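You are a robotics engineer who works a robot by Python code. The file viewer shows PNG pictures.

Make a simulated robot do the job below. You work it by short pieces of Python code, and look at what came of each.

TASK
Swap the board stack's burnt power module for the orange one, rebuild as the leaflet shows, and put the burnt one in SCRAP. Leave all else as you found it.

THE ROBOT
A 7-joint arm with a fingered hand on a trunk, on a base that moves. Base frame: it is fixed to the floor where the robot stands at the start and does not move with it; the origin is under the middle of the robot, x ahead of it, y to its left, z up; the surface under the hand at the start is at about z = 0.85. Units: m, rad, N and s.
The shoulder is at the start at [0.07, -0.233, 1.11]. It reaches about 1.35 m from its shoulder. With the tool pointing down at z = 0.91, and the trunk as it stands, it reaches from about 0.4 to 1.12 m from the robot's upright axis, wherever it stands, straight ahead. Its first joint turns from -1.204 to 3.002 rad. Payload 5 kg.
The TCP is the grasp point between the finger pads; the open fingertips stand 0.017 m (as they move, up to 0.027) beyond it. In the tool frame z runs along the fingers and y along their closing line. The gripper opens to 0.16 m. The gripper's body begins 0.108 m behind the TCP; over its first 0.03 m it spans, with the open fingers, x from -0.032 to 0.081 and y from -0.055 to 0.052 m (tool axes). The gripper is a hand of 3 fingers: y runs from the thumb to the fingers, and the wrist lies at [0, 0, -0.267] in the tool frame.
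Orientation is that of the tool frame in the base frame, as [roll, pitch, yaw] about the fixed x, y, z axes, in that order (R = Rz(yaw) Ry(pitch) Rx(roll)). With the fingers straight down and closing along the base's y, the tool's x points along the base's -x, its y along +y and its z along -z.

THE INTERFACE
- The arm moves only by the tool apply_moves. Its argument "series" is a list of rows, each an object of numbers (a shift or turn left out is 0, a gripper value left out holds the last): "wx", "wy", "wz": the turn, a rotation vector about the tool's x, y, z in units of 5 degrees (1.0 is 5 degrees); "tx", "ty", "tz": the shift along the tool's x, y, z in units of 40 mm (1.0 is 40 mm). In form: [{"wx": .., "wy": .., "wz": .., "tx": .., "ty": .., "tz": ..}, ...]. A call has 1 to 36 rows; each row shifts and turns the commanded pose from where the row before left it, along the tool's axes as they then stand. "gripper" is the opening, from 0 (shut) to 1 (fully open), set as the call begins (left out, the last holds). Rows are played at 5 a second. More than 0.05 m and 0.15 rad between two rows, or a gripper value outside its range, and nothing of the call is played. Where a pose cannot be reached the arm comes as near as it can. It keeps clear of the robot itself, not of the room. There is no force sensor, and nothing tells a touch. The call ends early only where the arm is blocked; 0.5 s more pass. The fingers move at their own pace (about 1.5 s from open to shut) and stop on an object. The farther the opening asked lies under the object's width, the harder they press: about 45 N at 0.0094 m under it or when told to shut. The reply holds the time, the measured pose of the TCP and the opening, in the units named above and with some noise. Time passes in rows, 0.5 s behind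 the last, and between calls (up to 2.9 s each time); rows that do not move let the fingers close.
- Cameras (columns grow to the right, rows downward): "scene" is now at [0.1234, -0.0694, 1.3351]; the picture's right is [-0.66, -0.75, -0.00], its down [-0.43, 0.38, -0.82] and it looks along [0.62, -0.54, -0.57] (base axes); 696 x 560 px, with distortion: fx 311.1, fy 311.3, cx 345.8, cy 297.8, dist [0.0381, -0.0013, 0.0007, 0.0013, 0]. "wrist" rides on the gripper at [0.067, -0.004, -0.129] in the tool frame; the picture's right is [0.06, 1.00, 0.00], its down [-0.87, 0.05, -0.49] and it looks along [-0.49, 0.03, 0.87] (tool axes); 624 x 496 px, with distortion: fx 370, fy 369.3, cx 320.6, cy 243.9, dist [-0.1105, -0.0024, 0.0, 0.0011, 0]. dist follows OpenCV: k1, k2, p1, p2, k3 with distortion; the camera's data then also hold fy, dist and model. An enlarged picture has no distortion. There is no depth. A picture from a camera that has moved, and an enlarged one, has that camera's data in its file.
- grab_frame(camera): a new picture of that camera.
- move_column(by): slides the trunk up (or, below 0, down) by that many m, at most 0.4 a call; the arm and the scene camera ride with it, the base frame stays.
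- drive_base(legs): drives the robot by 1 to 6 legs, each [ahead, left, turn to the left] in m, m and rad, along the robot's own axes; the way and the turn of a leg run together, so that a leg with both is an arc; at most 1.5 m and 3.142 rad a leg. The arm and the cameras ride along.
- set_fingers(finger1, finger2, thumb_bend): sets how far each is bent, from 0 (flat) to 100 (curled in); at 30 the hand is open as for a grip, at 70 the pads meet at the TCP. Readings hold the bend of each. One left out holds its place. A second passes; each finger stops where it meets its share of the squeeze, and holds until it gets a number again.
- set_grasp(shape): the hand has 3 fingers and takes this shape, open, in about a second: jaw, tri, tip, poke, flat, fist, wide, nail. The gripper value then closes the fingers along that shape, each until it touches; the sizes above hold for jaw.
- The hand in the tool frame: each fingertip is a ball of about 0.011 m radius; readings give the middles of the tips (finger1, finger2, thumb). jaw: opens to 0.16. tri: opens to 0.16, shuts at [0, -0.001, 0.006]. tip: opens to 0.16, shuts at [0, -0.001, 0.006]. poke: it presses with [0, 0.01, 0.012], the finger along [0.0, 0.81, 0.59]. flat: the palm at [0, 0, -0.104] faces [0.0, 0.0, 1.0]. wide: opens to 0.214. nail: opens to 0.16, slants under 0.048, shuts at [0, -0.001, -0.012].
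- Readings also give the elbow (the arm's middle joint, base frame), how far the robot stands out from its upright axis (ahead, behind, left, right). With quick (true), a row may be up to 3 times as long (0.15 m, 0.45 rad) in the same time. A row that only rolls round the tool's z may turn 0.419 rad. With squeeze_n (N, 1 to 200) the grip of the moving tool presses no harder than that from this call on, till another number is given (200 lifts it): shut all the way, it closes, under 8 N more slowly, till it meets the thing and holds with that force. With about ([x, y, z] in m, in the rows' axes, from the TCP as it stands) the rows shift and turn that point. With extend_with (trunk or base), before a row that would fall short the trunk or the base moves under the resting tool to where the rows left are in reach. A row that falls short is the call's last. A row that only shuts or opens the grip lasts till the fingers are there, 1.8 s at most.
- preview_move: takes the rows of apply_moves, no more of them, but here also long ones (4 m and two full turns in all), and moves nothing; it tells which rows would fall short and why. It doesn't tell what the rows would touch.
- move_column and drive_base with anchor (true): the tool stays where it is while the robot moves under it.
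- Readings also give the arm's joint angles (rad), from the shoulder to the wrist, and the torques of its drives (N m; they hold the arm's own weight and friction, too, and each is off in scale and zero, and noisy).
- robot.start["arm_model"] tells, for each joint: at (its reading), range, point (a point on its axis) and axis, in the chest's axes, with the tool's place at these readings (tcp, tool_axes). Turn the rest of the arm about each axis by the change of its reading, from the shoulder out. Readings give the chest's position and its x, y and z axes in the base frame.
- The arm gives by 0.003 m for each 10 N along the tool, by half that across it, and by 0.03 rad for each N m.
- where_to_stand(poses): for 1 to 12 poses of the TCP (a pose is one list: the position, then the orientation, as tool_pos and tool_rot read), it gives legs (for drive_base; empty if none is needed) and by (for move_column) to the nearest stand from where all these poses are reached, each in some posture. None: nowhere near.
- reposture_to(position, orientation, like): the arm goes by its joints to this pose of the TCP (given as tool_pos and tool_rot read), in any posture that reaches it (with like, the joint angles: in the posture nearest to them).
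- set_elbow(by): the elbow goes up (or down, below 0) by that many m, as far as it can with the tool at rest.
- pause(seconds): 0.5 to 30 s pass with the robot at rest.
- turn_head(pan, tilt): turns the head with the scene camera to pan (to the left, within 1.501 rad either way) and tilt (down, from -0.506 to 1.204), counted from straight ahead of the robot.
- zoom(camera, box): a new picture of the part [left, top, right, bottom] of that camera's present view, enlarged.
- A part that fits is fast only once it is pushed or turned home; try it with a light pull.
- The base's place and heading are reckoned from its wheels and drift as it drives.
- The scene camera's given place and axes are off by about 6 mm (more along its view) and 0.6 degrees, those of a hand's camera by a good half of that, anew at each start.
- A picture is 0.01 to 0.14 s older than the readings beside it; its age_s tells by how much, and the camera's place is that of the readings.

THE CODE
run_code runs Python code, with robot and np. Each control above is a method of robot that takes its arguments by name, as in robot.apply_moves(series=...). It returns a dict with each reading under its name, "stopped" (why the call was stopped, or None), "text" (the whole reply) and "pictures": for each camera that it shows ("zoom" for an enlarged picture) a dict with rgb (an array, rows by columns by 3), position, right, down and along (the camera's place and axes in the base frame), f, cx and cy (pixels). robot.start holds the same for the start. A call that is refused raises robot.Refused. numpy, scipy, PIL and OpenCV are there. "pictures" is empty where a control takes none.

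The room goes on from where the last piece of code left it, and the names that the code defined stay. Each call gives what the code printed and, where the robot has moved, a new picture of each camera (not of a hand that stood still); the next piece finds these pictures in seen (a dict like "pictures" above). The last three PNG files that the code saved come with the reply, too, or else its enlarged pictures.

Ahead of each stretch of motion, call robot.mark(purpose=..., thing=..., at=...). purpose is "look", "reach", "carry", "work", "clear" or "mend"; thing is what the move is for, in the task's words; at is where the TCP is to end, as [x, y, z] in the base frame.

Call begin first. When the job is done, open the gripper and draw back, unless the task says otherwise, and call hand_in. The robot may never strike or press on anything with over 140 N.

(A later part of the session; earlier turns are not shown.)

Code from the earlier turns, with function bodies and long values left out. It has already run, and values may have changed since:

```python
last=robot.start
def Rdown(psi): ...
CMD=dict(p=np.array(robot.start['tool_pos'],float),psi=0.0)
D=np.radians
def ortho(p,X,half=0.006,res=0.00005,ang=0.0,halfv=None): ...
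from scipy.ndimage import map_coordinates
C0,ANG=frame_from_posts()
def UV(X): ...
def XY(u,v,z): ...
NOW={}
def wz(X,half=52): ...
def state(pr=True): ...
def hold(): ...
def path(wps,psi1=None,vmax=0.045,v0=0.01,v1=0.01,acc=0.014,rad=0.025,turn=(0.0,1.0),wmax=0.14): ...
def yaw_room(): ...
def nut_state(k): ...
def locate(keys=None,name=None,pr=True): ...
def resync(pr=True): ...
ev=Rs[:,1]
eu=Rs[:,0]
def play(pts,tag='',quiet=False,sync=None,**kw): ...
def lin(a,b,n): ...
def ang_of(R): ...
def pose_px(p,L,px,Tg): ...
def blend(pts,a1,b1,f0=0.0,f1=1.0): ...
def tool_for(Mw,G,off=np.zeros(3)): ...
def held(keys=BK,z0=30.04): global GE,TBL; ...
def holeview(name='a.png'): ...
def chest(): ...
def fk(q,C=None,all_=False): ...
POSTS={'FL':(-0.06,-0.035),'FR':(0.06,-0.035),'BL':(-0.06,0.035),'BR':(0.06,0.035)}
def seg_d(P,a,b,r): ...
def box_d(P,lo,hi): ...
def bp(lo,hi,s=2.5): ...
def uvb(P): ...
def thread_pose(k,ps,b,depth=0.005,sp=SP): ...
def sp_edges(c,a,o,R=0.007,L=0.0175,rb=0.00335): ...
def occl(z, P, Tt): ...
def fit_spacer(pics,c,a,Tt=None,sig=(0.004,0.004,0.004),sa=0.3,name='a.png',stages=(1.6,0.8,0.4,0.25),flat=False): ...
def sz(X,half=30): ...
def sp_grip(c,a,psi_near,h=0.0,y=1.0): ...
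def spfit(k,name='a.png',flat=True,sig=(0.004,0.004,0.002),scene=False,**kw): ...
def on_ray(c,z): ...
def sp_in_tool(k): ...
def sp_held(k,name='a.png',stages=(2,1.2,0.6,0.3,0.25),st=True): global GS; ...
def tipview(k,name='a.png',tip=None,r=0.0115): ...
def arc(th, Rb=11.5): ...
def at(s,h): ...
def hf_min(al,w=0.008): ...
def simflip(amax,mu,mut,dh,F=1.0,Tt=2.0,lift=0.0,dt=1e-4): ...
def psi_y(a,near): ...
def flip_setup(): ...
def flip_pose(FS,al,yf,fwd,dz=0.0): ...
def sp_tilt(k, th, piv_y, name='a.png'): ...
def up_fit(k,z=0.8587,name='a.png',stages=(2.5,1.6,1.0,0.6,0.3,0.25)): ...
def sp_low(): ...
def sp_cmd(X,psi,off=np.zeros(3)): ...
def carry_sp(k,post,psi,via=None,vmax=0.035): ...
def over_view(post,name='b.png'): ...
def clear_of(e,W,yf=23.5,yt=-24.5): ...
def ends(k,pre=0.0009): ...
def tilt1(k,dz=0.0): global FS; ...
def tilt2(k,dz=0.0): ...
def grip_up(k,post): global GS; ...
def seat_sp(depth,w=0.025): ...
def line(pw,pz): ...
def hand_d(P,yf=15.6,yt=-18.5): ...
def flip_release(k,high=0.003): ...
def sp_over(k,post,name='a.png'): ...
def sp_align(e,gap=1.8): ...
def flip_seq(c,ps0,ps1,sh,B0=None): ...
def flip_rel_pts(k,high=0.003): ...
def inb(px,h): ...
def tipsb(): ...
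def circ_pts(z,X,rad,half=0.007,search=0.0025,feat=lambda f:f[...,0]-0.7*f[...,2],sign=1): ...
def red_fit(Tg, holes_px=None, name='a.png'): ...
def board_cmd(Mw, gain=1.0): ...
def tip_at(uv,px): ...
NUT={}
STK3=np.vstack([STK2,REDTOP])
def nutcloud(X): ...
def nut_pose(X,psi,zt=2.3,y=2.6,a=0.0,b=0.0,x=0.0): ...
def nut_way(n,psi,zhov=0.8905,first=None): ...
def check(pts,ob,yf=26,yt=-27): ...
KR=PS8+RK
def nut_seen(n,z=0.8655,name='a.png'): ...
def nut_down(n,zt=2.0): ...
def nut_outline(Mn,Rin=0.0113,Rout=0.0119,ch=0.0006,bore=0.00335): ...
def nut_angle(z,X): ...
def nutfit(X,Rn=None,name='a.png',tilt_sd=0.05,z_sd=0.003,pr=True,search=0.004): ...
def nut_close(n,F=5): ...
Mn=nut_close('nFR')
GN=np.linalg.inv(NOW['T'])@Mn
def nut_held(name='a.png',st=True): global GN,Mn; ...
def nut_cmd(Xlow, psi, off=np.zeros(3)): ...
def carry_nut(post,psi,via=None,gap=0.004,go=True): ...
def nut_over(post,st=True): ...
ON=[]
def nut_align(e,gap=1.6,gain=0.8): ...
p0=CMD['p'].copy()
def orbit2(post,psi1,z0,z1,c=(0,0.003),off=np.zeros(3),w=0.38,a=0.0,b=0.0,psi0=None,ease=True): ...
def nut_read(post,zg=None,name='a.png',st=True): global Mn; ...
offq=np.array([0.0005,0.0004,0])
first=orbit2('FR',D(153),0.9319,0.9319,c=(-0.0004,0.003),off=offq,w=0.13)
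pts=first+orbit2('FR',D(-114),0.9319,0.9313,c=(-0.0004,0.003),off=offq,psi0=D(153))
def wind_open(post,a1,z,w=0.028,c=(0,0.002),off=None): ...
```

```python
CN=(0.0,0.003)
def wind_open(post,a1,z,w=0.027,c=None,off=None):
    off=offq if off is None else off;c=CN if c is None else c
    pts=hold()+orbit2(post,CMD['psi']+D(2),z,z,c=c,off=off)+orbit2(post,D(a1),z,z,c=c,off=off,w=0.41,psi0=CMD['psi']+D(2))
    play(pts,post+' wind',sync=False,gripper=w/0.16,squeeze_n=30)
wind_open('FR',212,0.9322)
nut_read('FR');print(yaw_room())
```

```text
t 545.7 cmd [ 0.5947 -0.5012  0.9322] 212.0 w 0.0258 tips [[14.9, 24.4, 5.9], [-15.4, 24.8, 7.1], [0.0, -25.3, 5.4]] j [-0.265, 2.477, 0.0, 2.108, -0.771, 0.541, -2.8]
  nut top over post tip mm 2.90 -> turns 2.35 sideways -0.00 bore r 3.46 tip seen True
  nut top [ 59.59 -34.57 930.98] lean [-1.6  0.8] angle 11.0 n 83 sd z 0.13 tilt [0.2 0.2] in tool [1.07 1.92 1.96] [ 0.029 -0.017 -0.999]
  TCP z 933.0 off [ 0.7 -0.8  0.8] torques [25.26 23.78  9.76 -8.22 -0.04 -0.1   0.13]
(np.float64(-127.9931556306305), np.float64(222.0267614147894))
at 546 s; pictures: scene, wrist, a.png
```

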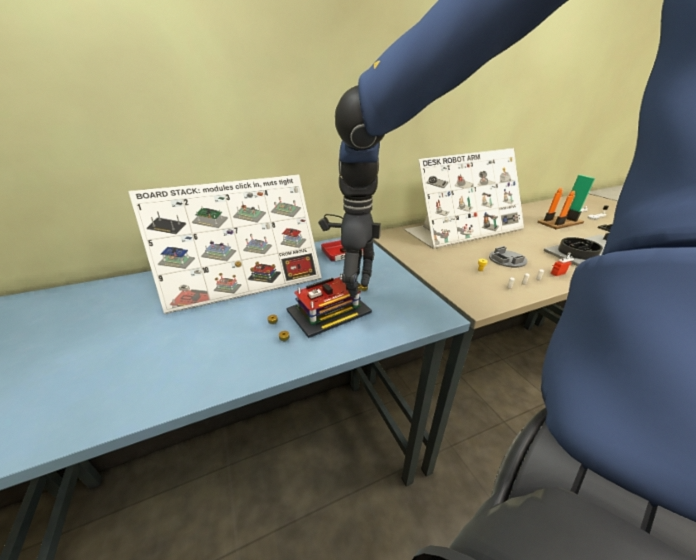

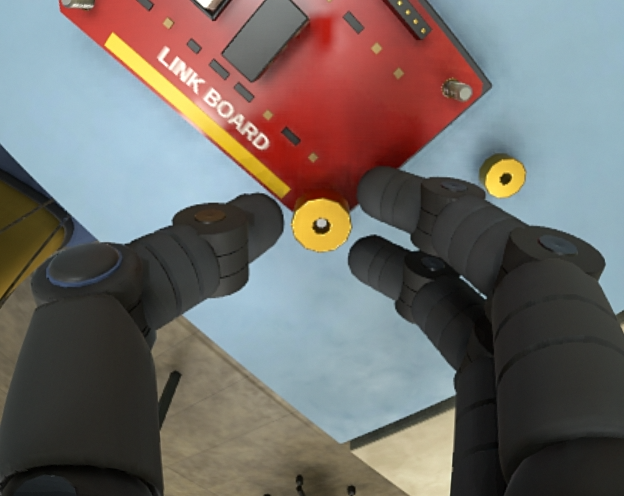

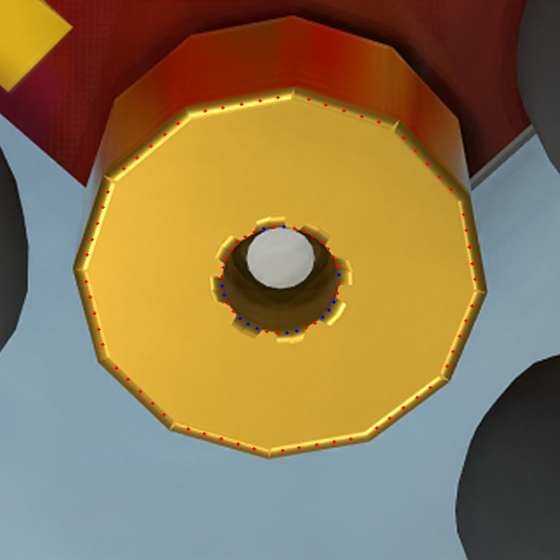

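```python
def grip_turn(post,a1,z0,z1,F=6,w=0.38,c=None,off=None,nh=2):
    off=offq if off is None else off;c=CN if c is None else c
    s=orbit2(post,CMD['psi'],z0,z0,c=c,off=off)
    pts=s*nh+orbit2(post,D(a1),z0,z1,c=c,off=off,w=w)
    play(pts,post+' turn',sync=False,gripper=0.0,squeeze_n=F)
grip_turn('FR',-114,0.9320,0.9315,nh=3)
nut_read('FR',name='b.png')
wind_open('FR',212,0.9318)
nut_read('FR');
```

```text
t 550.9 cmd [ 0.5935 -0.5025  0.9315] -114.0 w 0.013 tips [[14.6, 15.9, 5.3], [-15.4, 15.5, 5.4], [0.0, -17.8, 4.9]] j [-0.374, 2.145, 0.389, 2.082, -1.255, 0.435, 2.793]
  nut top over post tip mm 2.05 -> turns 1.50 sideways -0.01 bore r 3.43 tip seen True
  nut top [ 59.49 -34.91 929.81] lean [-0.8  1.5] angle -6.0 n 64 sd z 0.17 tilt [0.2 0.2] in tool [1.32 3.15 2.44] [ 0.021  0.016 -1.   ]
  TCP z 932.3 off [ 0.  -0.3  0.8] torques [25.89 28.15 11.72 -6.45 -1.65 -0.89 -0.07]
t 556.0 cmd [ 0.5947 -0.5012  0.9318] 212.0 w 0.025 tips [[14.7, 24.2, 7.5], [-14.7, 23.3, 7.1], [-0.2, -24.8, 5.0]] j [-0.265, 2.475, -0.003, 2.11, -0.77, 0.536, -2.798]
  nut top over post tip mm 2.04 -> turns 1.49 sideways -0.00 bore r 3.44 tip seen True
  nut top [ 59.6  -34.36 930.24] lean [-1.5  0.9] angle -5.5 n 80 sd z 0.13 tilt [0.2 0.2] in tool [1.43 1.32 2.63] [ 0.031 -0.011 -0.999]
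  TCP z 932.9 off [ 0.9 -1.5  1.1] torques [26.1  23.86  9.43 -8.41  0.11 -0.04 -0.02]
at 556 s; pictures: scene, wrist, b.png, a.png
```

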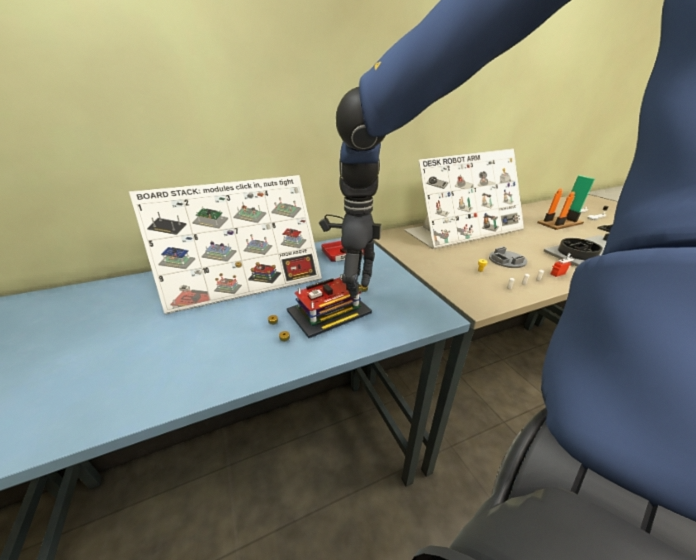

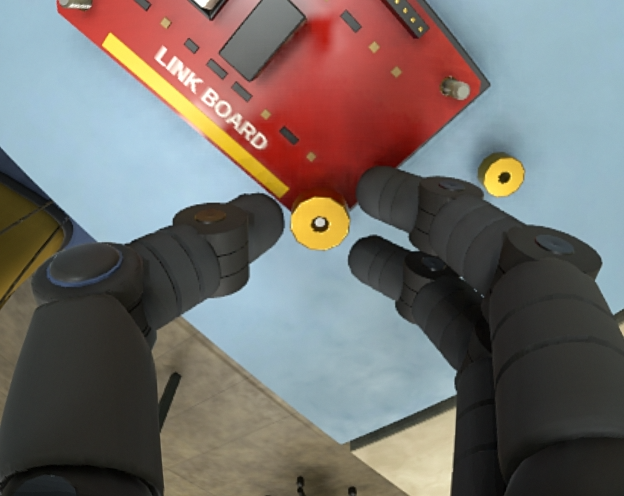

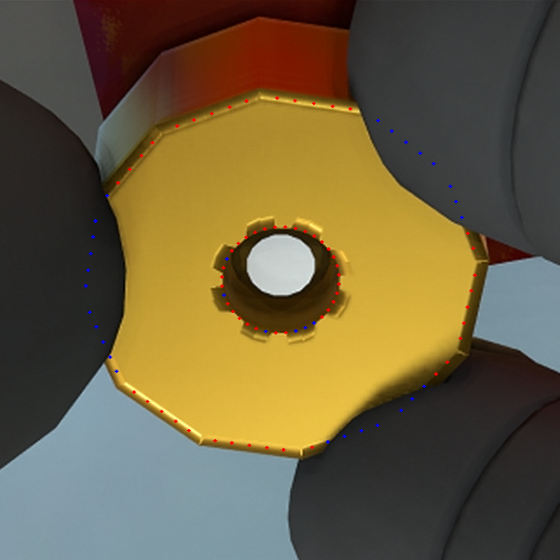

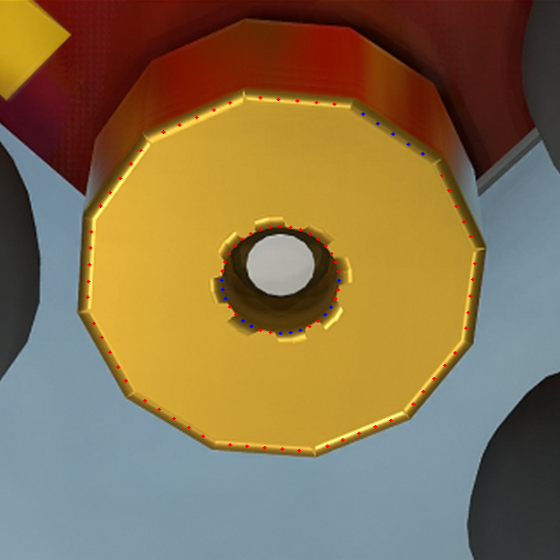

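```python
offq=np.array([0.0008,-0.0005,0])
grip_turn('FR',-114,0.9316,0.9312,nh=3)
nut_read('FR',name='b.png')
wind_open('FR',190,0.9312)
nut_read('FR');
```

```text
t 560.8 cmd [ 0.5932 -0.5016  0.9312] -114.0 w 0.0104 tips [[15.6, 13.0, 7.2], [-14.7, 13.6, 6.2], [0.1, -18.6, 5.0]] j [-0.37, 2.149, 0.387, 2.08, -1.251, 0.438, 2.793]
  nut top over post tip mm 1.18 -> turns 0.63 sideways -0.01 bore r 3.40 tip seen True
  nut top [ 59.42 -35.01 929.11] lean [-0.6  1.7] angle 8.9 n 62 sd z 0.18 tilt [0.3 0.2] in tool [0.79 2.1  3.57] [ 0.021  0.023 -1.   ]
  TCP z 932.7 off [ 1.4 -1.   1.5] torques [27.02 28.45 13.59 -4.93 -0.63 -0.7   0.2 ]
t 565.6 cmd [ 0.5954 -0.4999  0.9312] 190.0 w 0.0266 tips [[14.9, 23.6, 6.2], [-15.3, 23.8, 6.0], [0.2, -26.0, 6.1]] j [-0.271, 2.44, 0.038, 2.105, -0.829, 0.531, -2.433]
  nut top over post tip mm 1.17 -> turns 0.62 sideways -0.00 bore r 3.41 tip seen True
  nut top [ 59.78 -34.4  929.36] lean [-2.4 -0.6] angle 10.5 n 79 sd z 0.15 tilt [0.2 0.3] in tool [0.55 1.77 2.85] [ 0.003 -0.045 -0.999]
  TCP z 932.2 off [ 1.1 -1.7  1. ] torques [26.27 25.88  9.8  -6.94  0.15 -0.17 -0.09]
at 566 s; pictures: scene, wrist, b.png, a.png
```

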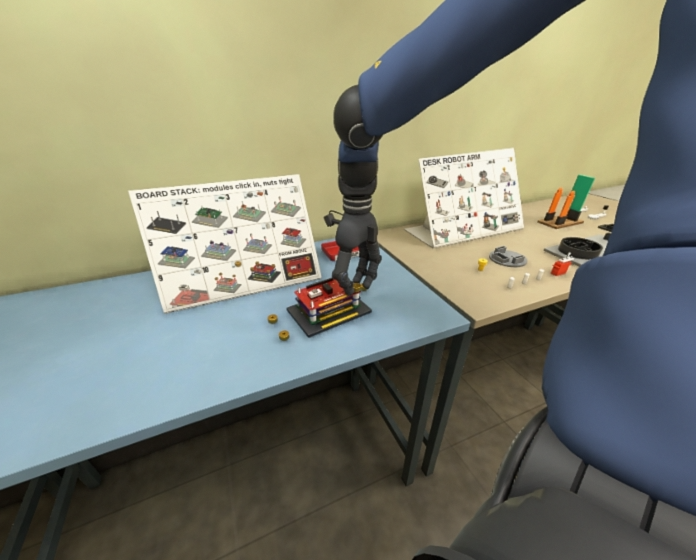

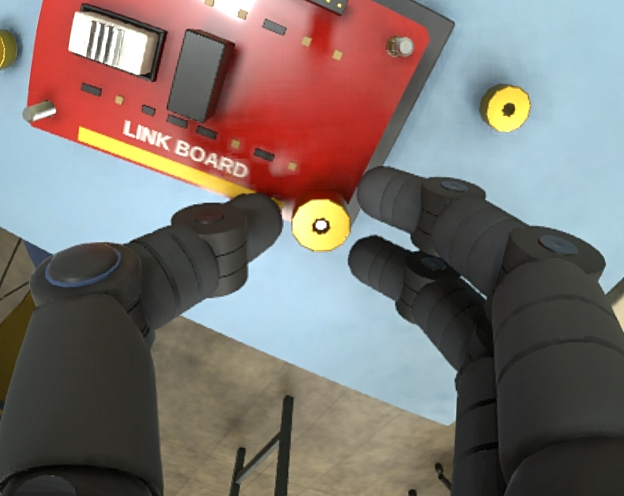

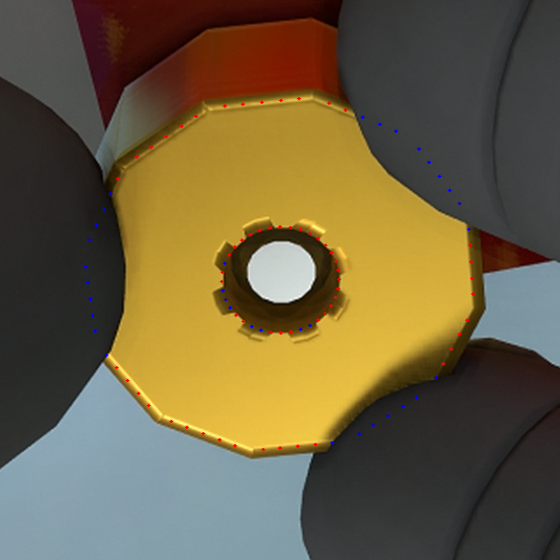

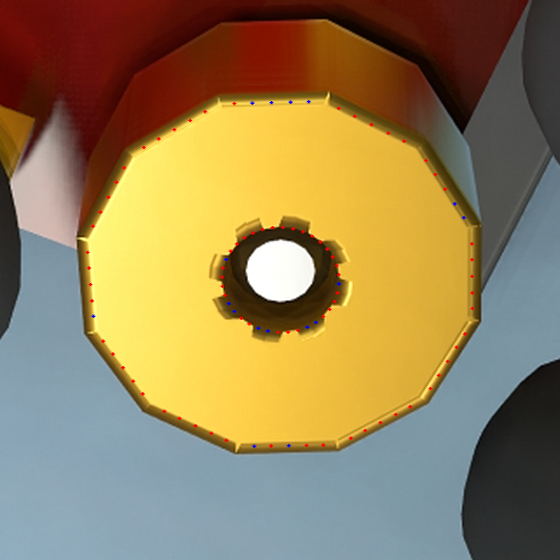

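```python
offq=np.array([0.001,-0.001,0])
grip_turn('FR',-12,0.9310,0.9306,F=8,nh=3,w=0.33)
nut_read('FR');print(last['joint angles'])
```

```text
t 569.9 cmd [ 0.5951 -0.5052  0.9306] -12.0 w 0.0111 tips [[14.5, 17.3, 5.6], [-14.8, 17.8, 6.0], [0.1, -16.8, 4.4]] j [-0.353, 2.175, 0.344, 2.077, -1.218, 0.447, 1.004]
  nut top over post tip mm 0.50 -> turns -0.05 sideways 0.01 bore r 3.35 tip seen True
  nut top [ 59.94 -35.08 927.61] lean [0.3 0.2] angle -13.6 n 59 sd z 0.18 tilt [0.2 0.4] in tool [0.23 4.59 5.52] [ 0.    -0.006 -1.   ]
  TCP z 933.1 off [ 0.9 -2.5  2.5] torques [26.68 30.08 15.32 -7.23  1.01 -0.11  0.07]
[-0.353, 2.175, 0.344, 2.077, -1.218, 0.447, 1.004]
at 570 s; pictures: scene, wrist, a.png
```

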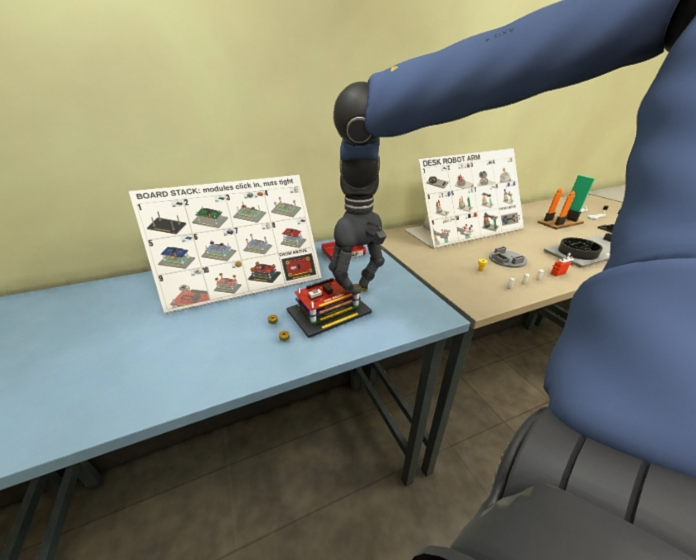

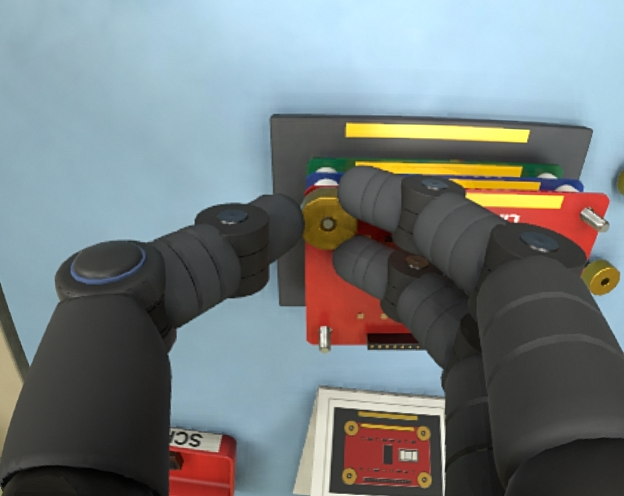

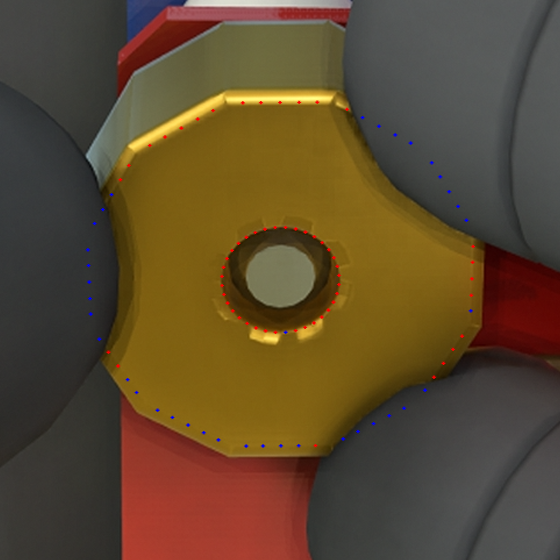

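```python
pts=orbit2('FR',D(-52),0.9304,0.9302,c=CN,off=offq,w=0.14)
play(pts,'FR tighten',sync=False,squeeze_n=10)
nut_read('FR');print(last['joint angles'])
```

```text
t 571.5 cmd [ 0.5934 -0.5042  0.9302] -52.0 w 0.0115 tips [[15.1, 16.5, 5.2], [-14.8, 17.8, 6.0], [0.1, -16.8, 4.4]] j [-0.347, 2.18, 0.337, 2.086, -1.211, 0.443, 1.71]
  nut top over post tip mm 0.46 -> turns -0.09 sideways 0.01 bore r 3.37 tip seen True
  nut top [ 59.82 -35.1  927.63] lean [0.  0.3] angle 11.5 n 67 sd z 0.18 tilt [0.2 0.1] in tool [0.27 4.38 5.46] [-0.005 -0.002 -1.   ]
  TCP z 933.1 off [ 0.  -1.9  2.9] torques [27.27 28.45 15.48 -7.92  1.12 -0.56  0.18]
[-0.347, 2.18, 0.337, 2.086, -1.211, 0.443, 1.71]
at 571 s; pictures: scene, wrist, a.png
```

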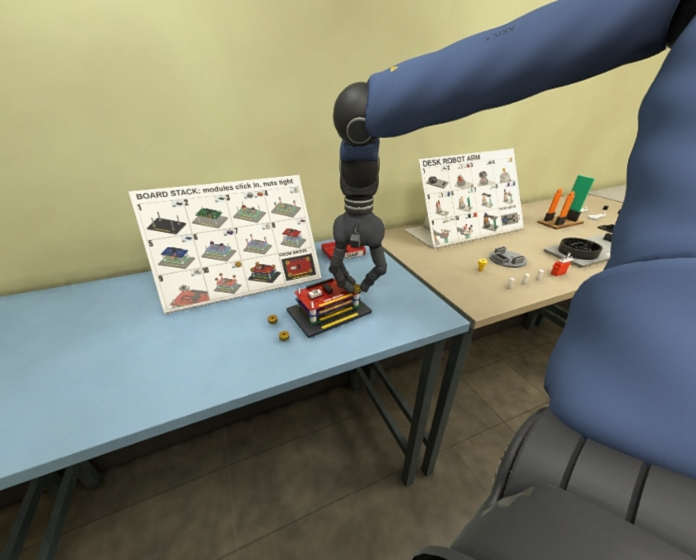

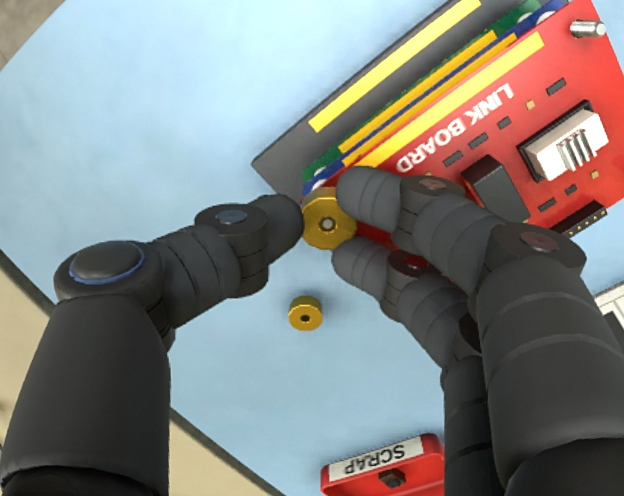

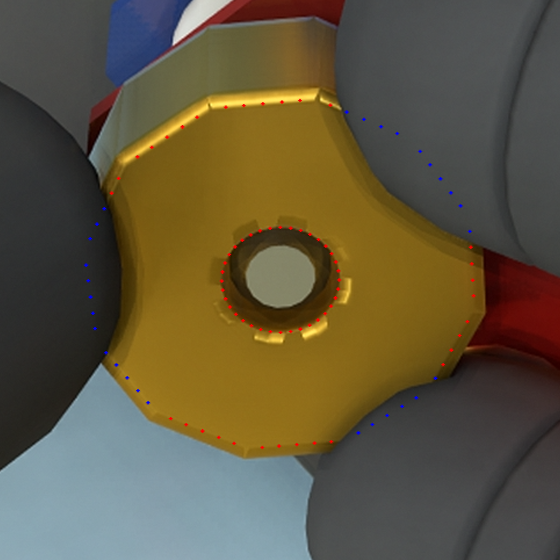

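```python
def teeth_angle(z,X):
    # angle (mod 45, stack axes) of the eight marks round the bore
    im,G=ortho(z,X,0.006,res=0.00005,ang=ANG);f=im.astype(np.float32).sum(2)/3;c=120
    t=np.radians(np.arange(0,360,1.0))
    ring=lambda r0,r1:map_coordinates(f,[c-np.sin(t)[:,None]*np.arange(r0,r1),c+np.cos(t)[:,None]*np.arange(r0,r1)],order=1).mean(1)
    d=np.sqrt(np.abs(ring(71,78)-ring(88,96)));return np.degrees(np.angle((d*np.exp(8j*t)).sum())/8)%45
def nut_az(post):
    z=wz(Mn[:3,3],52);a12=np.degrees(np.arctan2(Mn[:3,0]@ev,Mn[:3,0]@eu))%30;a8=teeth_angle(z,Mn[:3,3])
    c=[a12+30*i for i in range(3)];e=[abs((x+22.5-a8+22.5)%45-22.5) for x in c];i=int(np.argmin(e));print('  azimuth mod 90: %.1f (marks agree to %.1f)'%(c[i],e[i]));return c[i]
nut_az('FR')
pts=orbit2('FR',D(-87),0.9300,0.9300,c=CN,off=offq,w=0.14)
play(pts,'FR tighten',sync=False,squeeze_n=12)
nut_read('FR');nut_az('FR');print(last['joint angles'])
```

```text
azimuth mod 90: 11.5 (marks agree to 5.9)
t 573.0 cmd [ 0.5928 -0.5025  0.93  ] -87.0 w 0.0114 tips [[15.0, 15.0, 4.9], [-14.6, 16.1, 6.7], [-0.6, -15.6, 4.3]] j [-0.335, 2.19, 0.316, 2.091, -1.189, 0.45, 2.327]
  nut top over post tip mm 0.49 -> turns -0.06 sideways 0.01 bore r 3.37 tip seen True
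  nut top [ 60.09 -34.9  927.16] lean [-0.2  0.2] angle 9.5 n 58 sd z 0.19 tilt [0.3 0.2] in tool [-0.28  4.41  5.95] [ 0.004  0.002 -1.   ]
  TCP z 933.1 off [-0.3 -0.9  3.1] torques [26.24 29.42 12.92 -7.44  0.14 -0.63  0.26]
  azimuth mod 90: 9.5 (marks agree to 6.7)
[-0.335, 2.19, 0.316, 2.091, -1.189, 0.45, 2.327]
at 573 s; pictures: scene, wrist, a.png
```

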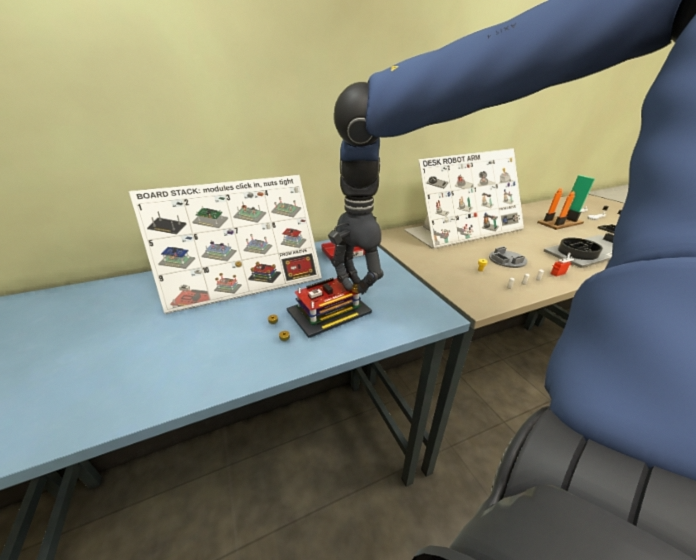

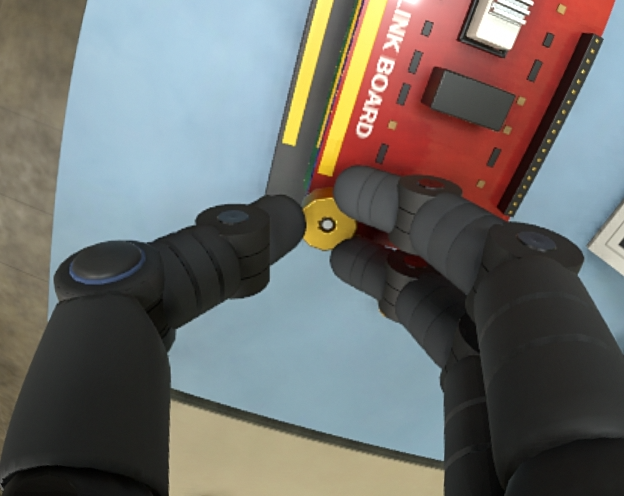

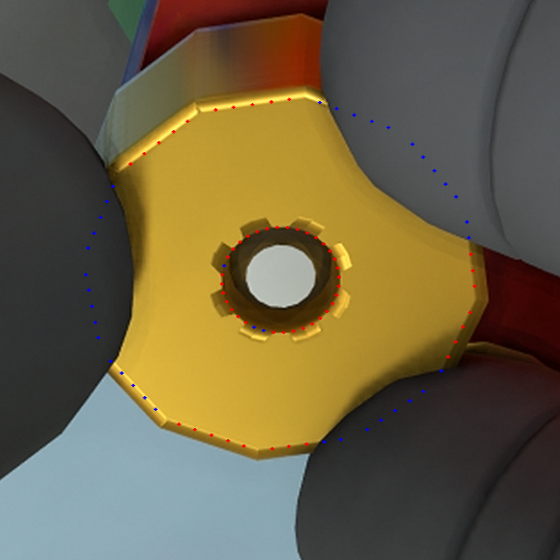

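```python
def nut_az(post):
    z=wz(Mn[:3,3],52);a12=np.degrees(np.arctan2(Mn[:3,0]@ev,Mn[:3,0]@eu))%30;a8=teeth_angle(z,Mn[:3,3])
    c=[a12+30*i for i in range(3)];e=[abs((x-a8+22.5)%45-22.5) for x in c];i=int(np.argmin(e));print('  azimuth mod 90: %.1f (marks agree to %.1f)'%(c[i],e[i]));return c[i]
AZ={'FR':nut_az('FR')}
ON.append('nFR');NUT['nFR']=XY(*POSTS['FR'],0.9276)
def obst(skip=None): return np.vstack([STK3]+[nutcloud(NUT[m]) for m in NUT if m!=skip])
g,w=nut_way('nBR',82)
pts=blend(path(w,D(82),vmax=0.03,v0=0.004,v1=0.005,acc=0.008,rad=[0.010,0.03],turn=(0.08,0.78),wmax=0.138),g[2],0,0.05,0.6)
check(pts,obst(),24,-25.5)
print([UV(e[0]).round(0).tolist()+[round(np.degrees(e[1]))] for e in pts])
```

```text
azimuth mod 90: 39.5 (marks agree to 0.8)
26 rows; clearance [2.7, 8.2, 13.4, 15.8, 15.2, 14.3, 12.8, 10.6, 9.7, 9.5, 9.4, 10.4, 14.6, 19.5, 21.3, 23.7, 26.5, 28.2, 30.2, 32.4, 35.0, 37.5, 40.0, 33.9, 19.6, 13.4] every row is in reach
[[60.0, -39.0, 938.0, -87], [60.0, -39.0, 948.0, -83], [61.0, -38.0, 953.0, -75], [64.0, -35.0, 956.0, -68], [68.0, -30.0, 957.0, -60], [72.0, -26.0, 956.0, -52], [76.0, -22.0, 956.0, -44], [81.0, -18.0, 956.0, -37], [85.0, -13.0, 956.0, -29], [89.0, -9.0, 956.0, -21], [93.0, -5.0, 956.0, -14], [97.0, -1.0, 956.0, -6], [101.0, 4.0, 955.0, 2], [105.0, 8.0, 955.0, 10], [109.0, 12.0, 955.0, 17], [113.0, 16.0, 955.0, 25], [117.0, 21.0, 954.0, 33], [121.0, 25.0, 953.0, 41], [125.0, 29.0, 951.0, 48], [129.0, 32.0, 948.0, 56], [131.0, 35.0, 944.0, 64], [133.0, 37.0, 939.0, 72], [134.0, 38.0, 933.0, 79], [135.0, 39.0, 916.0, 82], [135.0, 39.0, 899.0, 82], [135.0, 39.0, 890.0, 82]]
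at 573 s; pictures: scene, wrist, 6502_zoom.png
```

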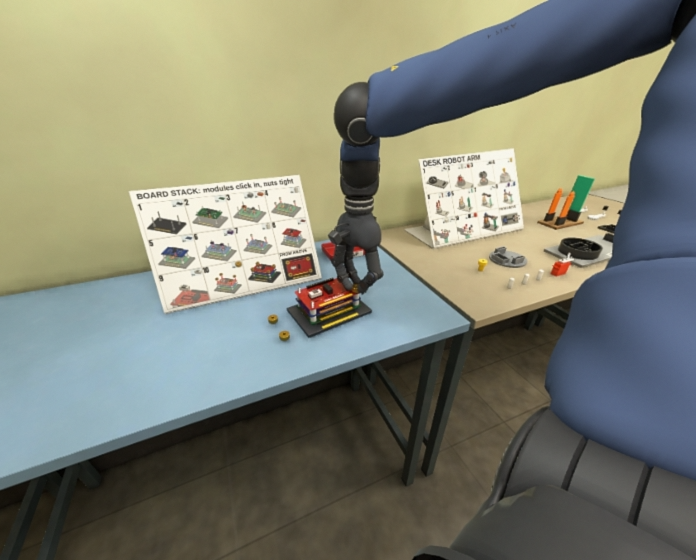

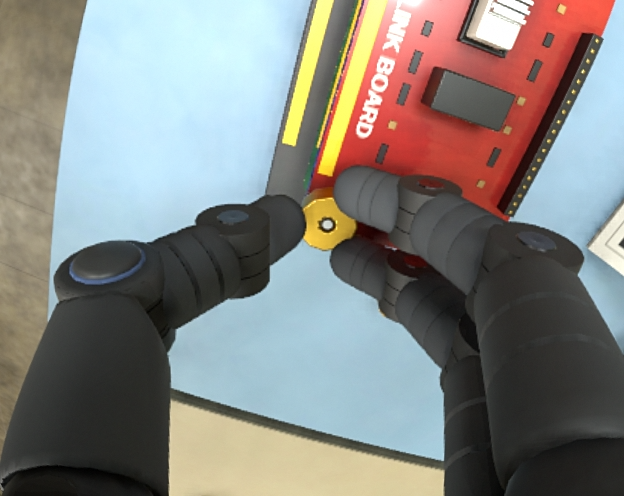

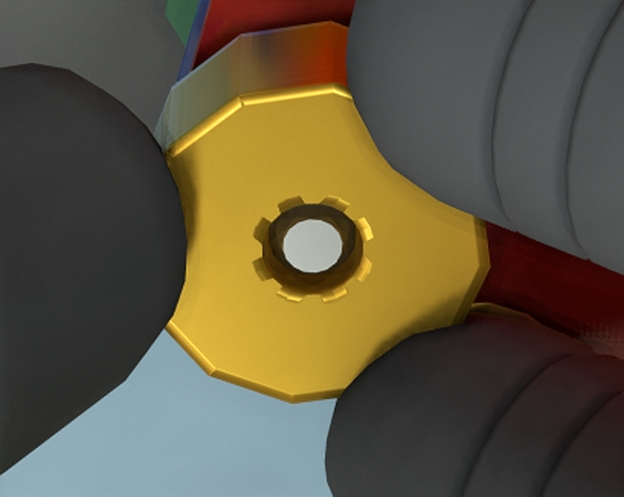

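```python
robot.mark(purpose='reach',thing='nut',at=[float(x) for x in g[0]])
play(hold()+pts,'to nut BR',sync=False,gripper=0.030/0.16,squeeze_n=30)
nut_seen('nBR')
```

```text
t 579.6 cmd [ 0.6583 -0.5885  0.8905] 82.0 w 0.0301 tips [[14.7, 25.1, 6.1], [-15.3, 24.5, 6.0], [-0.3, -26.3, 5.3]] j [-0.433, 2.325, 0.108, 1.866, -0.955, 0.522, -0.759]
  TCP [ 0.6604 -0.5892  0.8943] off [ 2.1 -0.7  3.8  0.9  6.1  1.5]
  nut [134.98  35.49 865.5 ] r 3.39 in tool [-0.37  4.94 28.9 ]
at 580 s; pictures: scene, wrist, a.png
```

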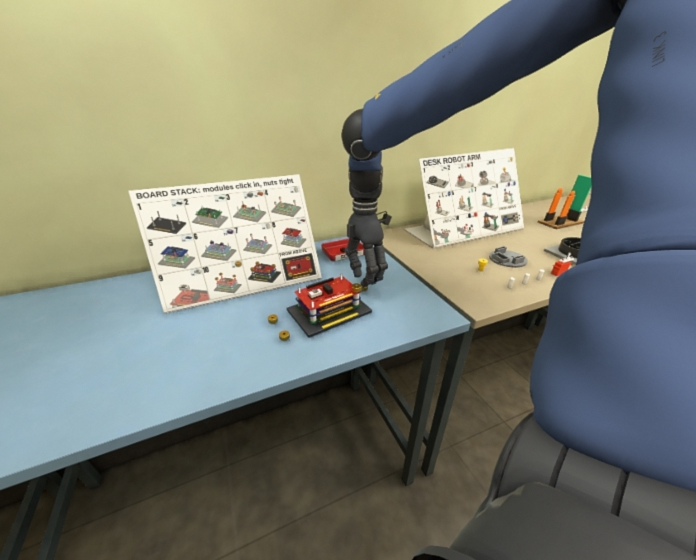

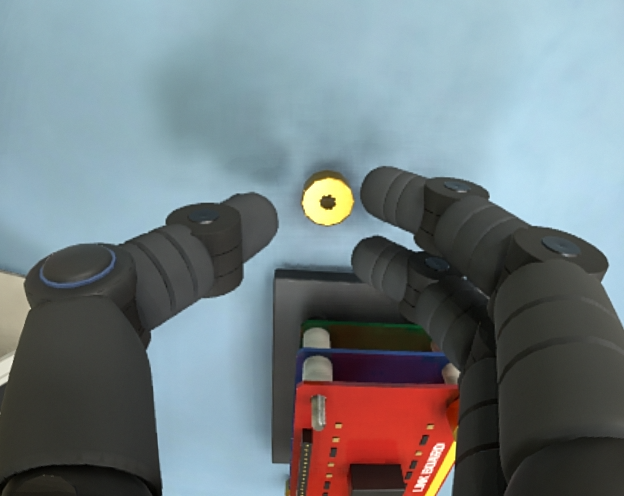

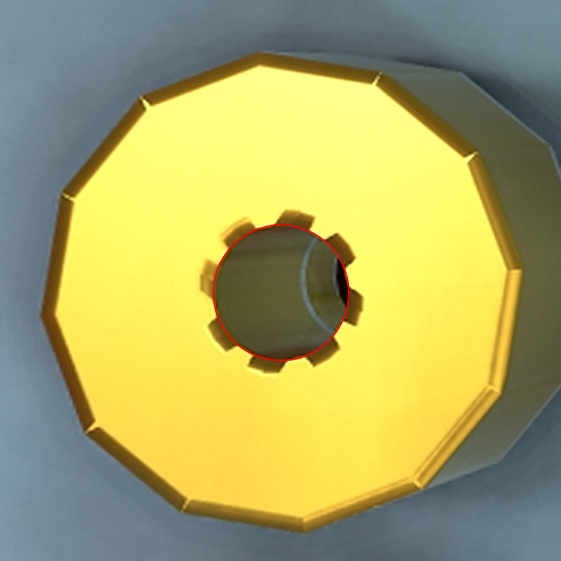

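```python
nut_down('nBR');resync()
```

```text
t 580.7 cmd [ 0.6556 -0.5878  0.8636] 82.0 w 0.0271 tips [[14.8, 23.5, 6.4], [-15.0, 23.9, 7.1], [0.4, -24.5, 4.3]] j [-0.459, 2.307, 0.105, 1.878, -0.934, 0.483, -0.749]
  TCP [ 0.6573 -0.5896  0.8689] off [ 1.7 -1.8  5.2 -0.5  3.4  0.2]
  nut [134.99  36.03 865.5 ] r 3.37 in tool [-1.16  1.79  3.38]
robot command [ 0.6557 -0.5885  0.8659] mine [ 0.6556 -0.5878  0.8636] rot diff mrad [-0.9291  1.3787  0.4219] norms [0.9998 1.0001 1.0001]
at 581 s; pictures: scene, wrist, a.png
```

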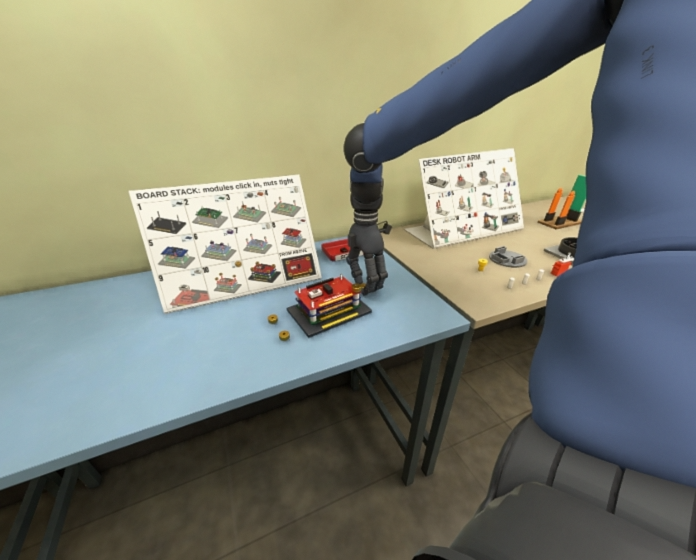

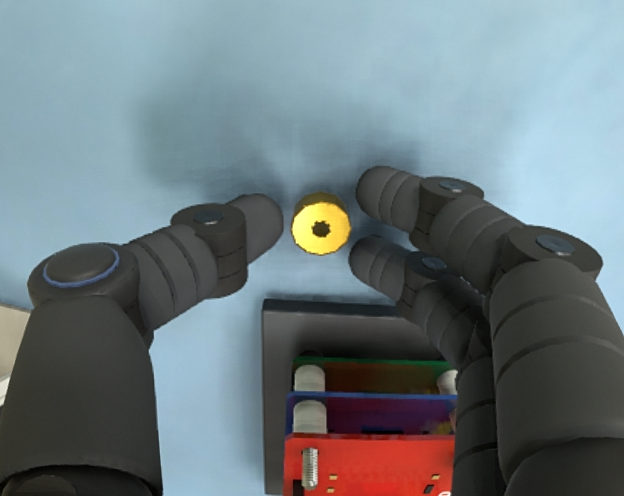

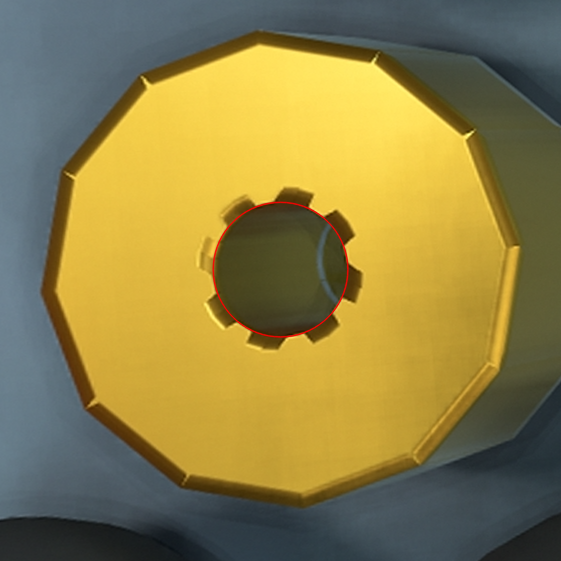

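```python
def sync_cmd():
    p,R=resync(False);d=p-CMD['p'];ps,a,b=ang_of(R);ps+=np.round((CMD['psi']-ps)/(2*np.pi))*2*np.pi
    print('  sync',(d*1000).round(1),np.degrees([ps-CMD['psi'],a-CMD['tilt'],b-CMD['roll']]).round(2));CMD.update(p=p,psi=ps,tilt=a,roll=b)
sync_cmd()
def nut_pick(n,post,dz=0.0):
    global GN,Mn
    q=CMD['p']-[0,0,dz]
    play([(q,CMD['psi'])]*4,'close on nut',sync=False,gripper=0.0,squeeze_n=5)
    state();Mn=nutfit(np.append(NUT[n][:2],0.8655),name='b.png');GN=np.linalg.inv(NOW['T'])@Mn
    robot.mark(purpose='carry',thing='nut',at=[float(x) for x in XY(*POSTS[post],0.934)])
    p0=CMD['p'].copy()
    play([(p0+[0,0,d],CMD['psi']) for d in (0.006,0.015)],'lift nut',sync=False,squeeze_n=4)
    nut_held()
nut_pick('nBR','BR')
```

```text
sync [ 0.1 -0.6  2.3] [ 0.02 -0.07  0.06]
t 582.0 cmd [ 0.6557 -0.5884  0.866 ] 82.0 w 0.0117 tips [[15.4, 14.3, 5.7], [-15.2, 15.7, 7.1], [-0.2, -20.0, 5.1]] j [-0.456, 2.304, 0.105, 1.878, -0.93, 0.478, -0.749]
  TCP [ 0.6583 -0.5895  0.868 ] off [ 2.6 -1.1  2.   0.8 -5.3  0.4]
  nut top [135.21  37.11 864.91] lean [-0.2 -1.7] angle -1.1 n 67 sd z 0.20 tilt [0.2 0.3] in tool [-0.69  1.71  3.07] [-0.004  0.034 -0.999]
t 582.9 cmd [ 0.6557 -0.5884  0.881 ] 82.0 w 0.0095 tips [[15.4, 14.3, 5.7], [-15.2, 15.7, 7.1], [-0.2, -20.0, 5.1]] j [-0.442, 2.313, 0.103, 1.876, -0.944, 0.499, -0.752]
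  TCP [ 0.6564 -0.59    0.8802] off [ 0.7 -1.6 -0.7  0.5  2.1  1. ]
  nut top [135.68  35.   876.29] lean [-1.   0.7] angle -1.4 n 71 sd z 0.17 tilt [0.2 0.2] in tool [-1.01  2.04  3.97] [-0.017  0.    -1.   ]
at 583 s; pictures: scene, wrist, b.png, a.png
```

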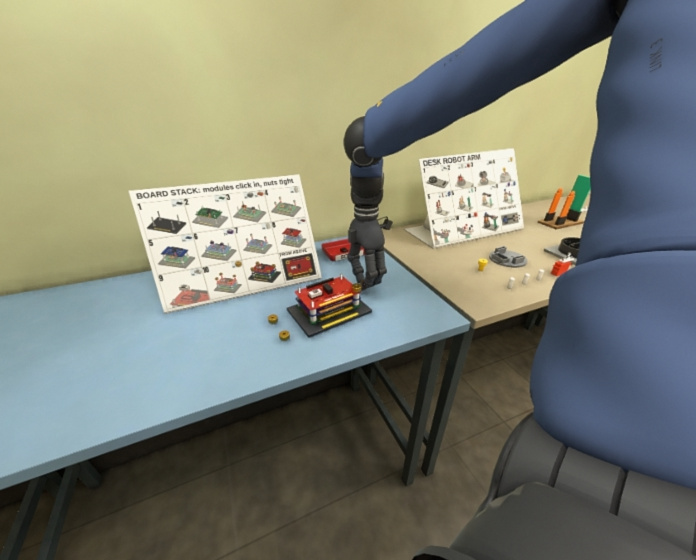

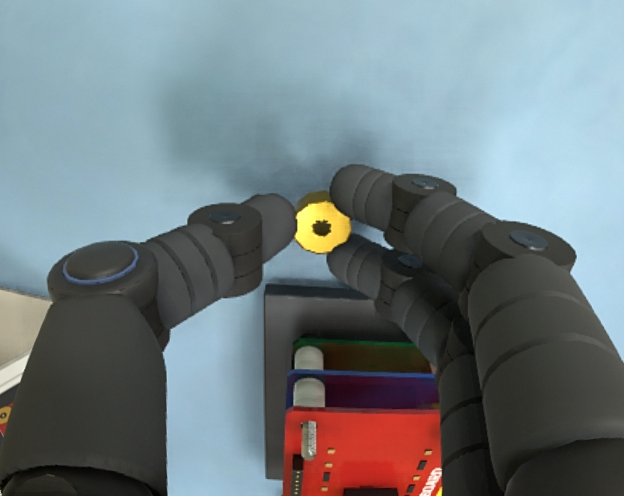

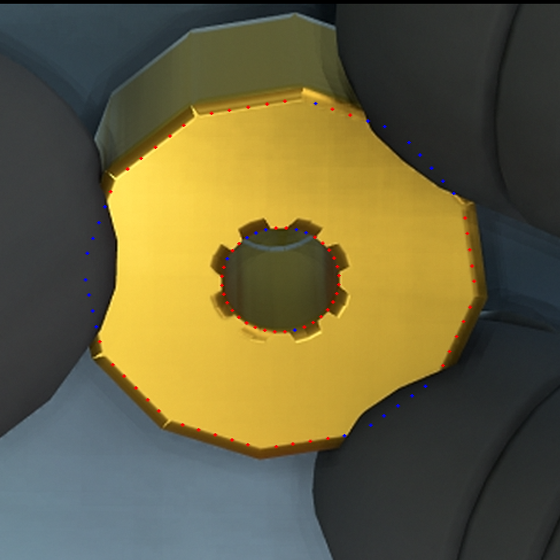

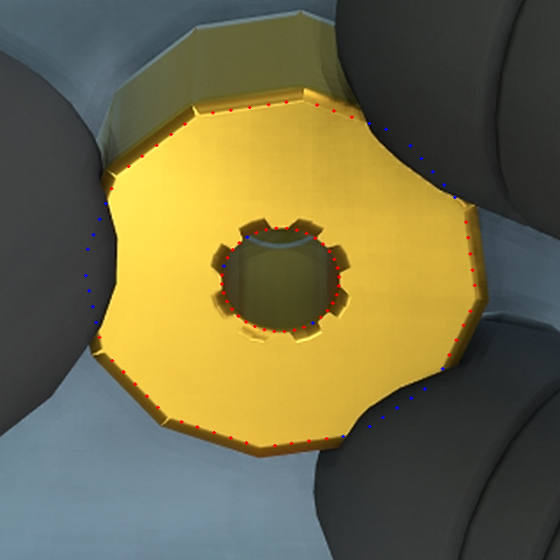

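```python
pts=carry_nut('BR',123,gap=0.003)
e=nut_over('BR');over_view('BR')
```

```text
9 rows; clearance [24.8, 35.7, 39.5, 43.6, 37.3, 23.6, 19.0, 16.4, 12.8] every row is in reach
t 585.2 cmd [ 0.6682 -0.5137  0.9489] 123.0 w 0.0094 tips [[15.4, 14.3, 5.7], [-15.2, 15.7, 7.1], [-0.2, -20.0, 5.1]] j [-0.408, 2.372, 0.234, 1.916, -1.009, 0.579, -1.368]
  feats r2 r3 q1 q2 q4 q7 (0 dropped) max 0.16 shift [1.004  0.4791 0.0526 1.077  1.8656 0.3356] {'r': [0.0, 0.2, -1.1], 'b': [-0.1, 0.8, -0.3], 'g': [0.1, -0.2, 2.7]}
  TCP [ 0.6677 -0.5137  0.9503] off [-0.6  0.   1.3 -2.4  1.8  1.7]
  nut top [ 60.7   35.02 947.59] lean [-1.6 -0.7] angle 9.6 n 65 sd z 0.16 tilt [0.2 0.2] in tool [-0.19  2.02  2.69] [-0.045 -0.007 -0.999]
  lower end from post tip [1.13 0.21 5.6 ]
at 585 s; pictures: scene, wrist, c.png, a.png, b.png
```

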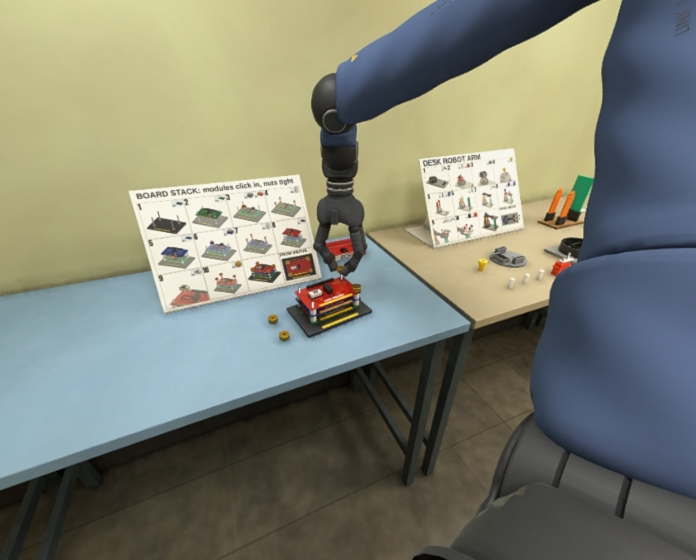

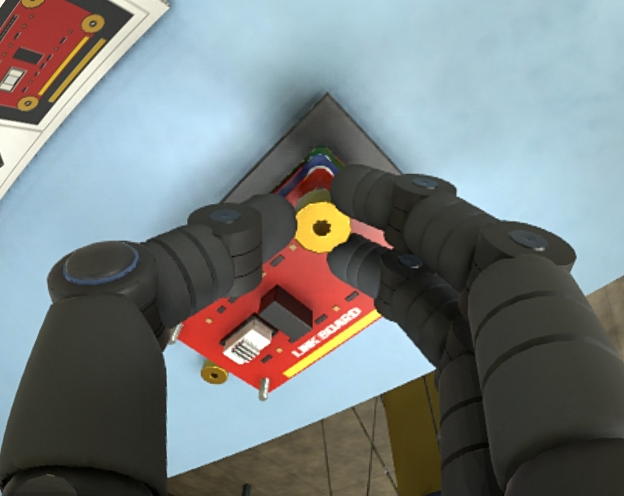

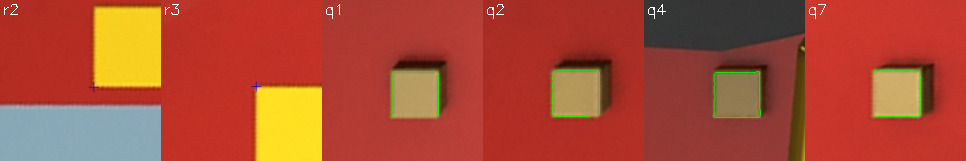

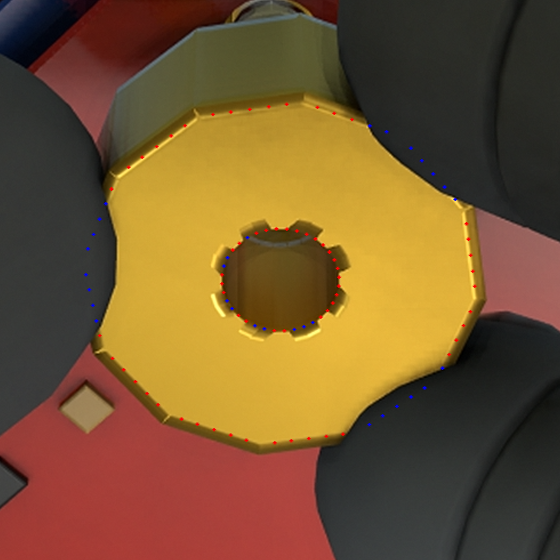

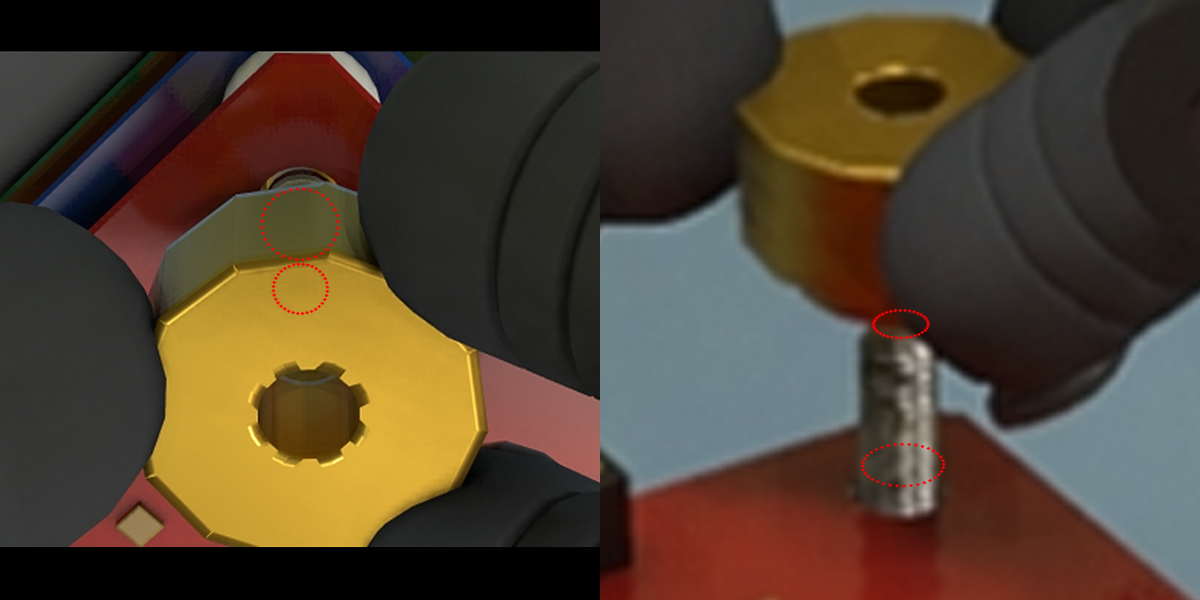

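```python
nut_align(e,gap=1.9,gain=0.7)
e=nut_over('BR');over_view('BR')
```

```text
t 586.1 cmd [ 0.6682 -0.5129  0.9453] 123.0 w 0.0094 tips [[15.4, 14.3, 5.7], [-15.2, 15.7, 7.1], [-0.2, -20.0, 5.1]] j [-0.415, 2.37, 0.234, 1.918, -1.004, 0.574, -1.365]
  feats r2 r3 q1 q2 q4 q7 (0 dropped) max 0.14 shift [0.4471 0.7173 0.5272 1.2898 1.7949 0.1375] {'r': [0.0, 0.2, -1.1], 'b': [-0.1, 0.8, -0.3], 'g': [0.1, -0.2, 2.7]}
  TCP [ 0.6686 -0.5125  0.9456] off [ 0.4  0.4  0.4 -0.7  2.   1.6]
  nut top [ 59.29  35.66 942.8 ] lean [-1.3 -0.4] angle 9.7 n 64 sd z 0.16 tilt [0.2 0.2] in tool [-0.31  2.01  2.86] [-0.038 -0.008 -0.999]
  lower end from post tip [-0.37  0.75  0.8 ]
at 586 s; pictures: scene, wrist, c.png, a.png, b.png
```

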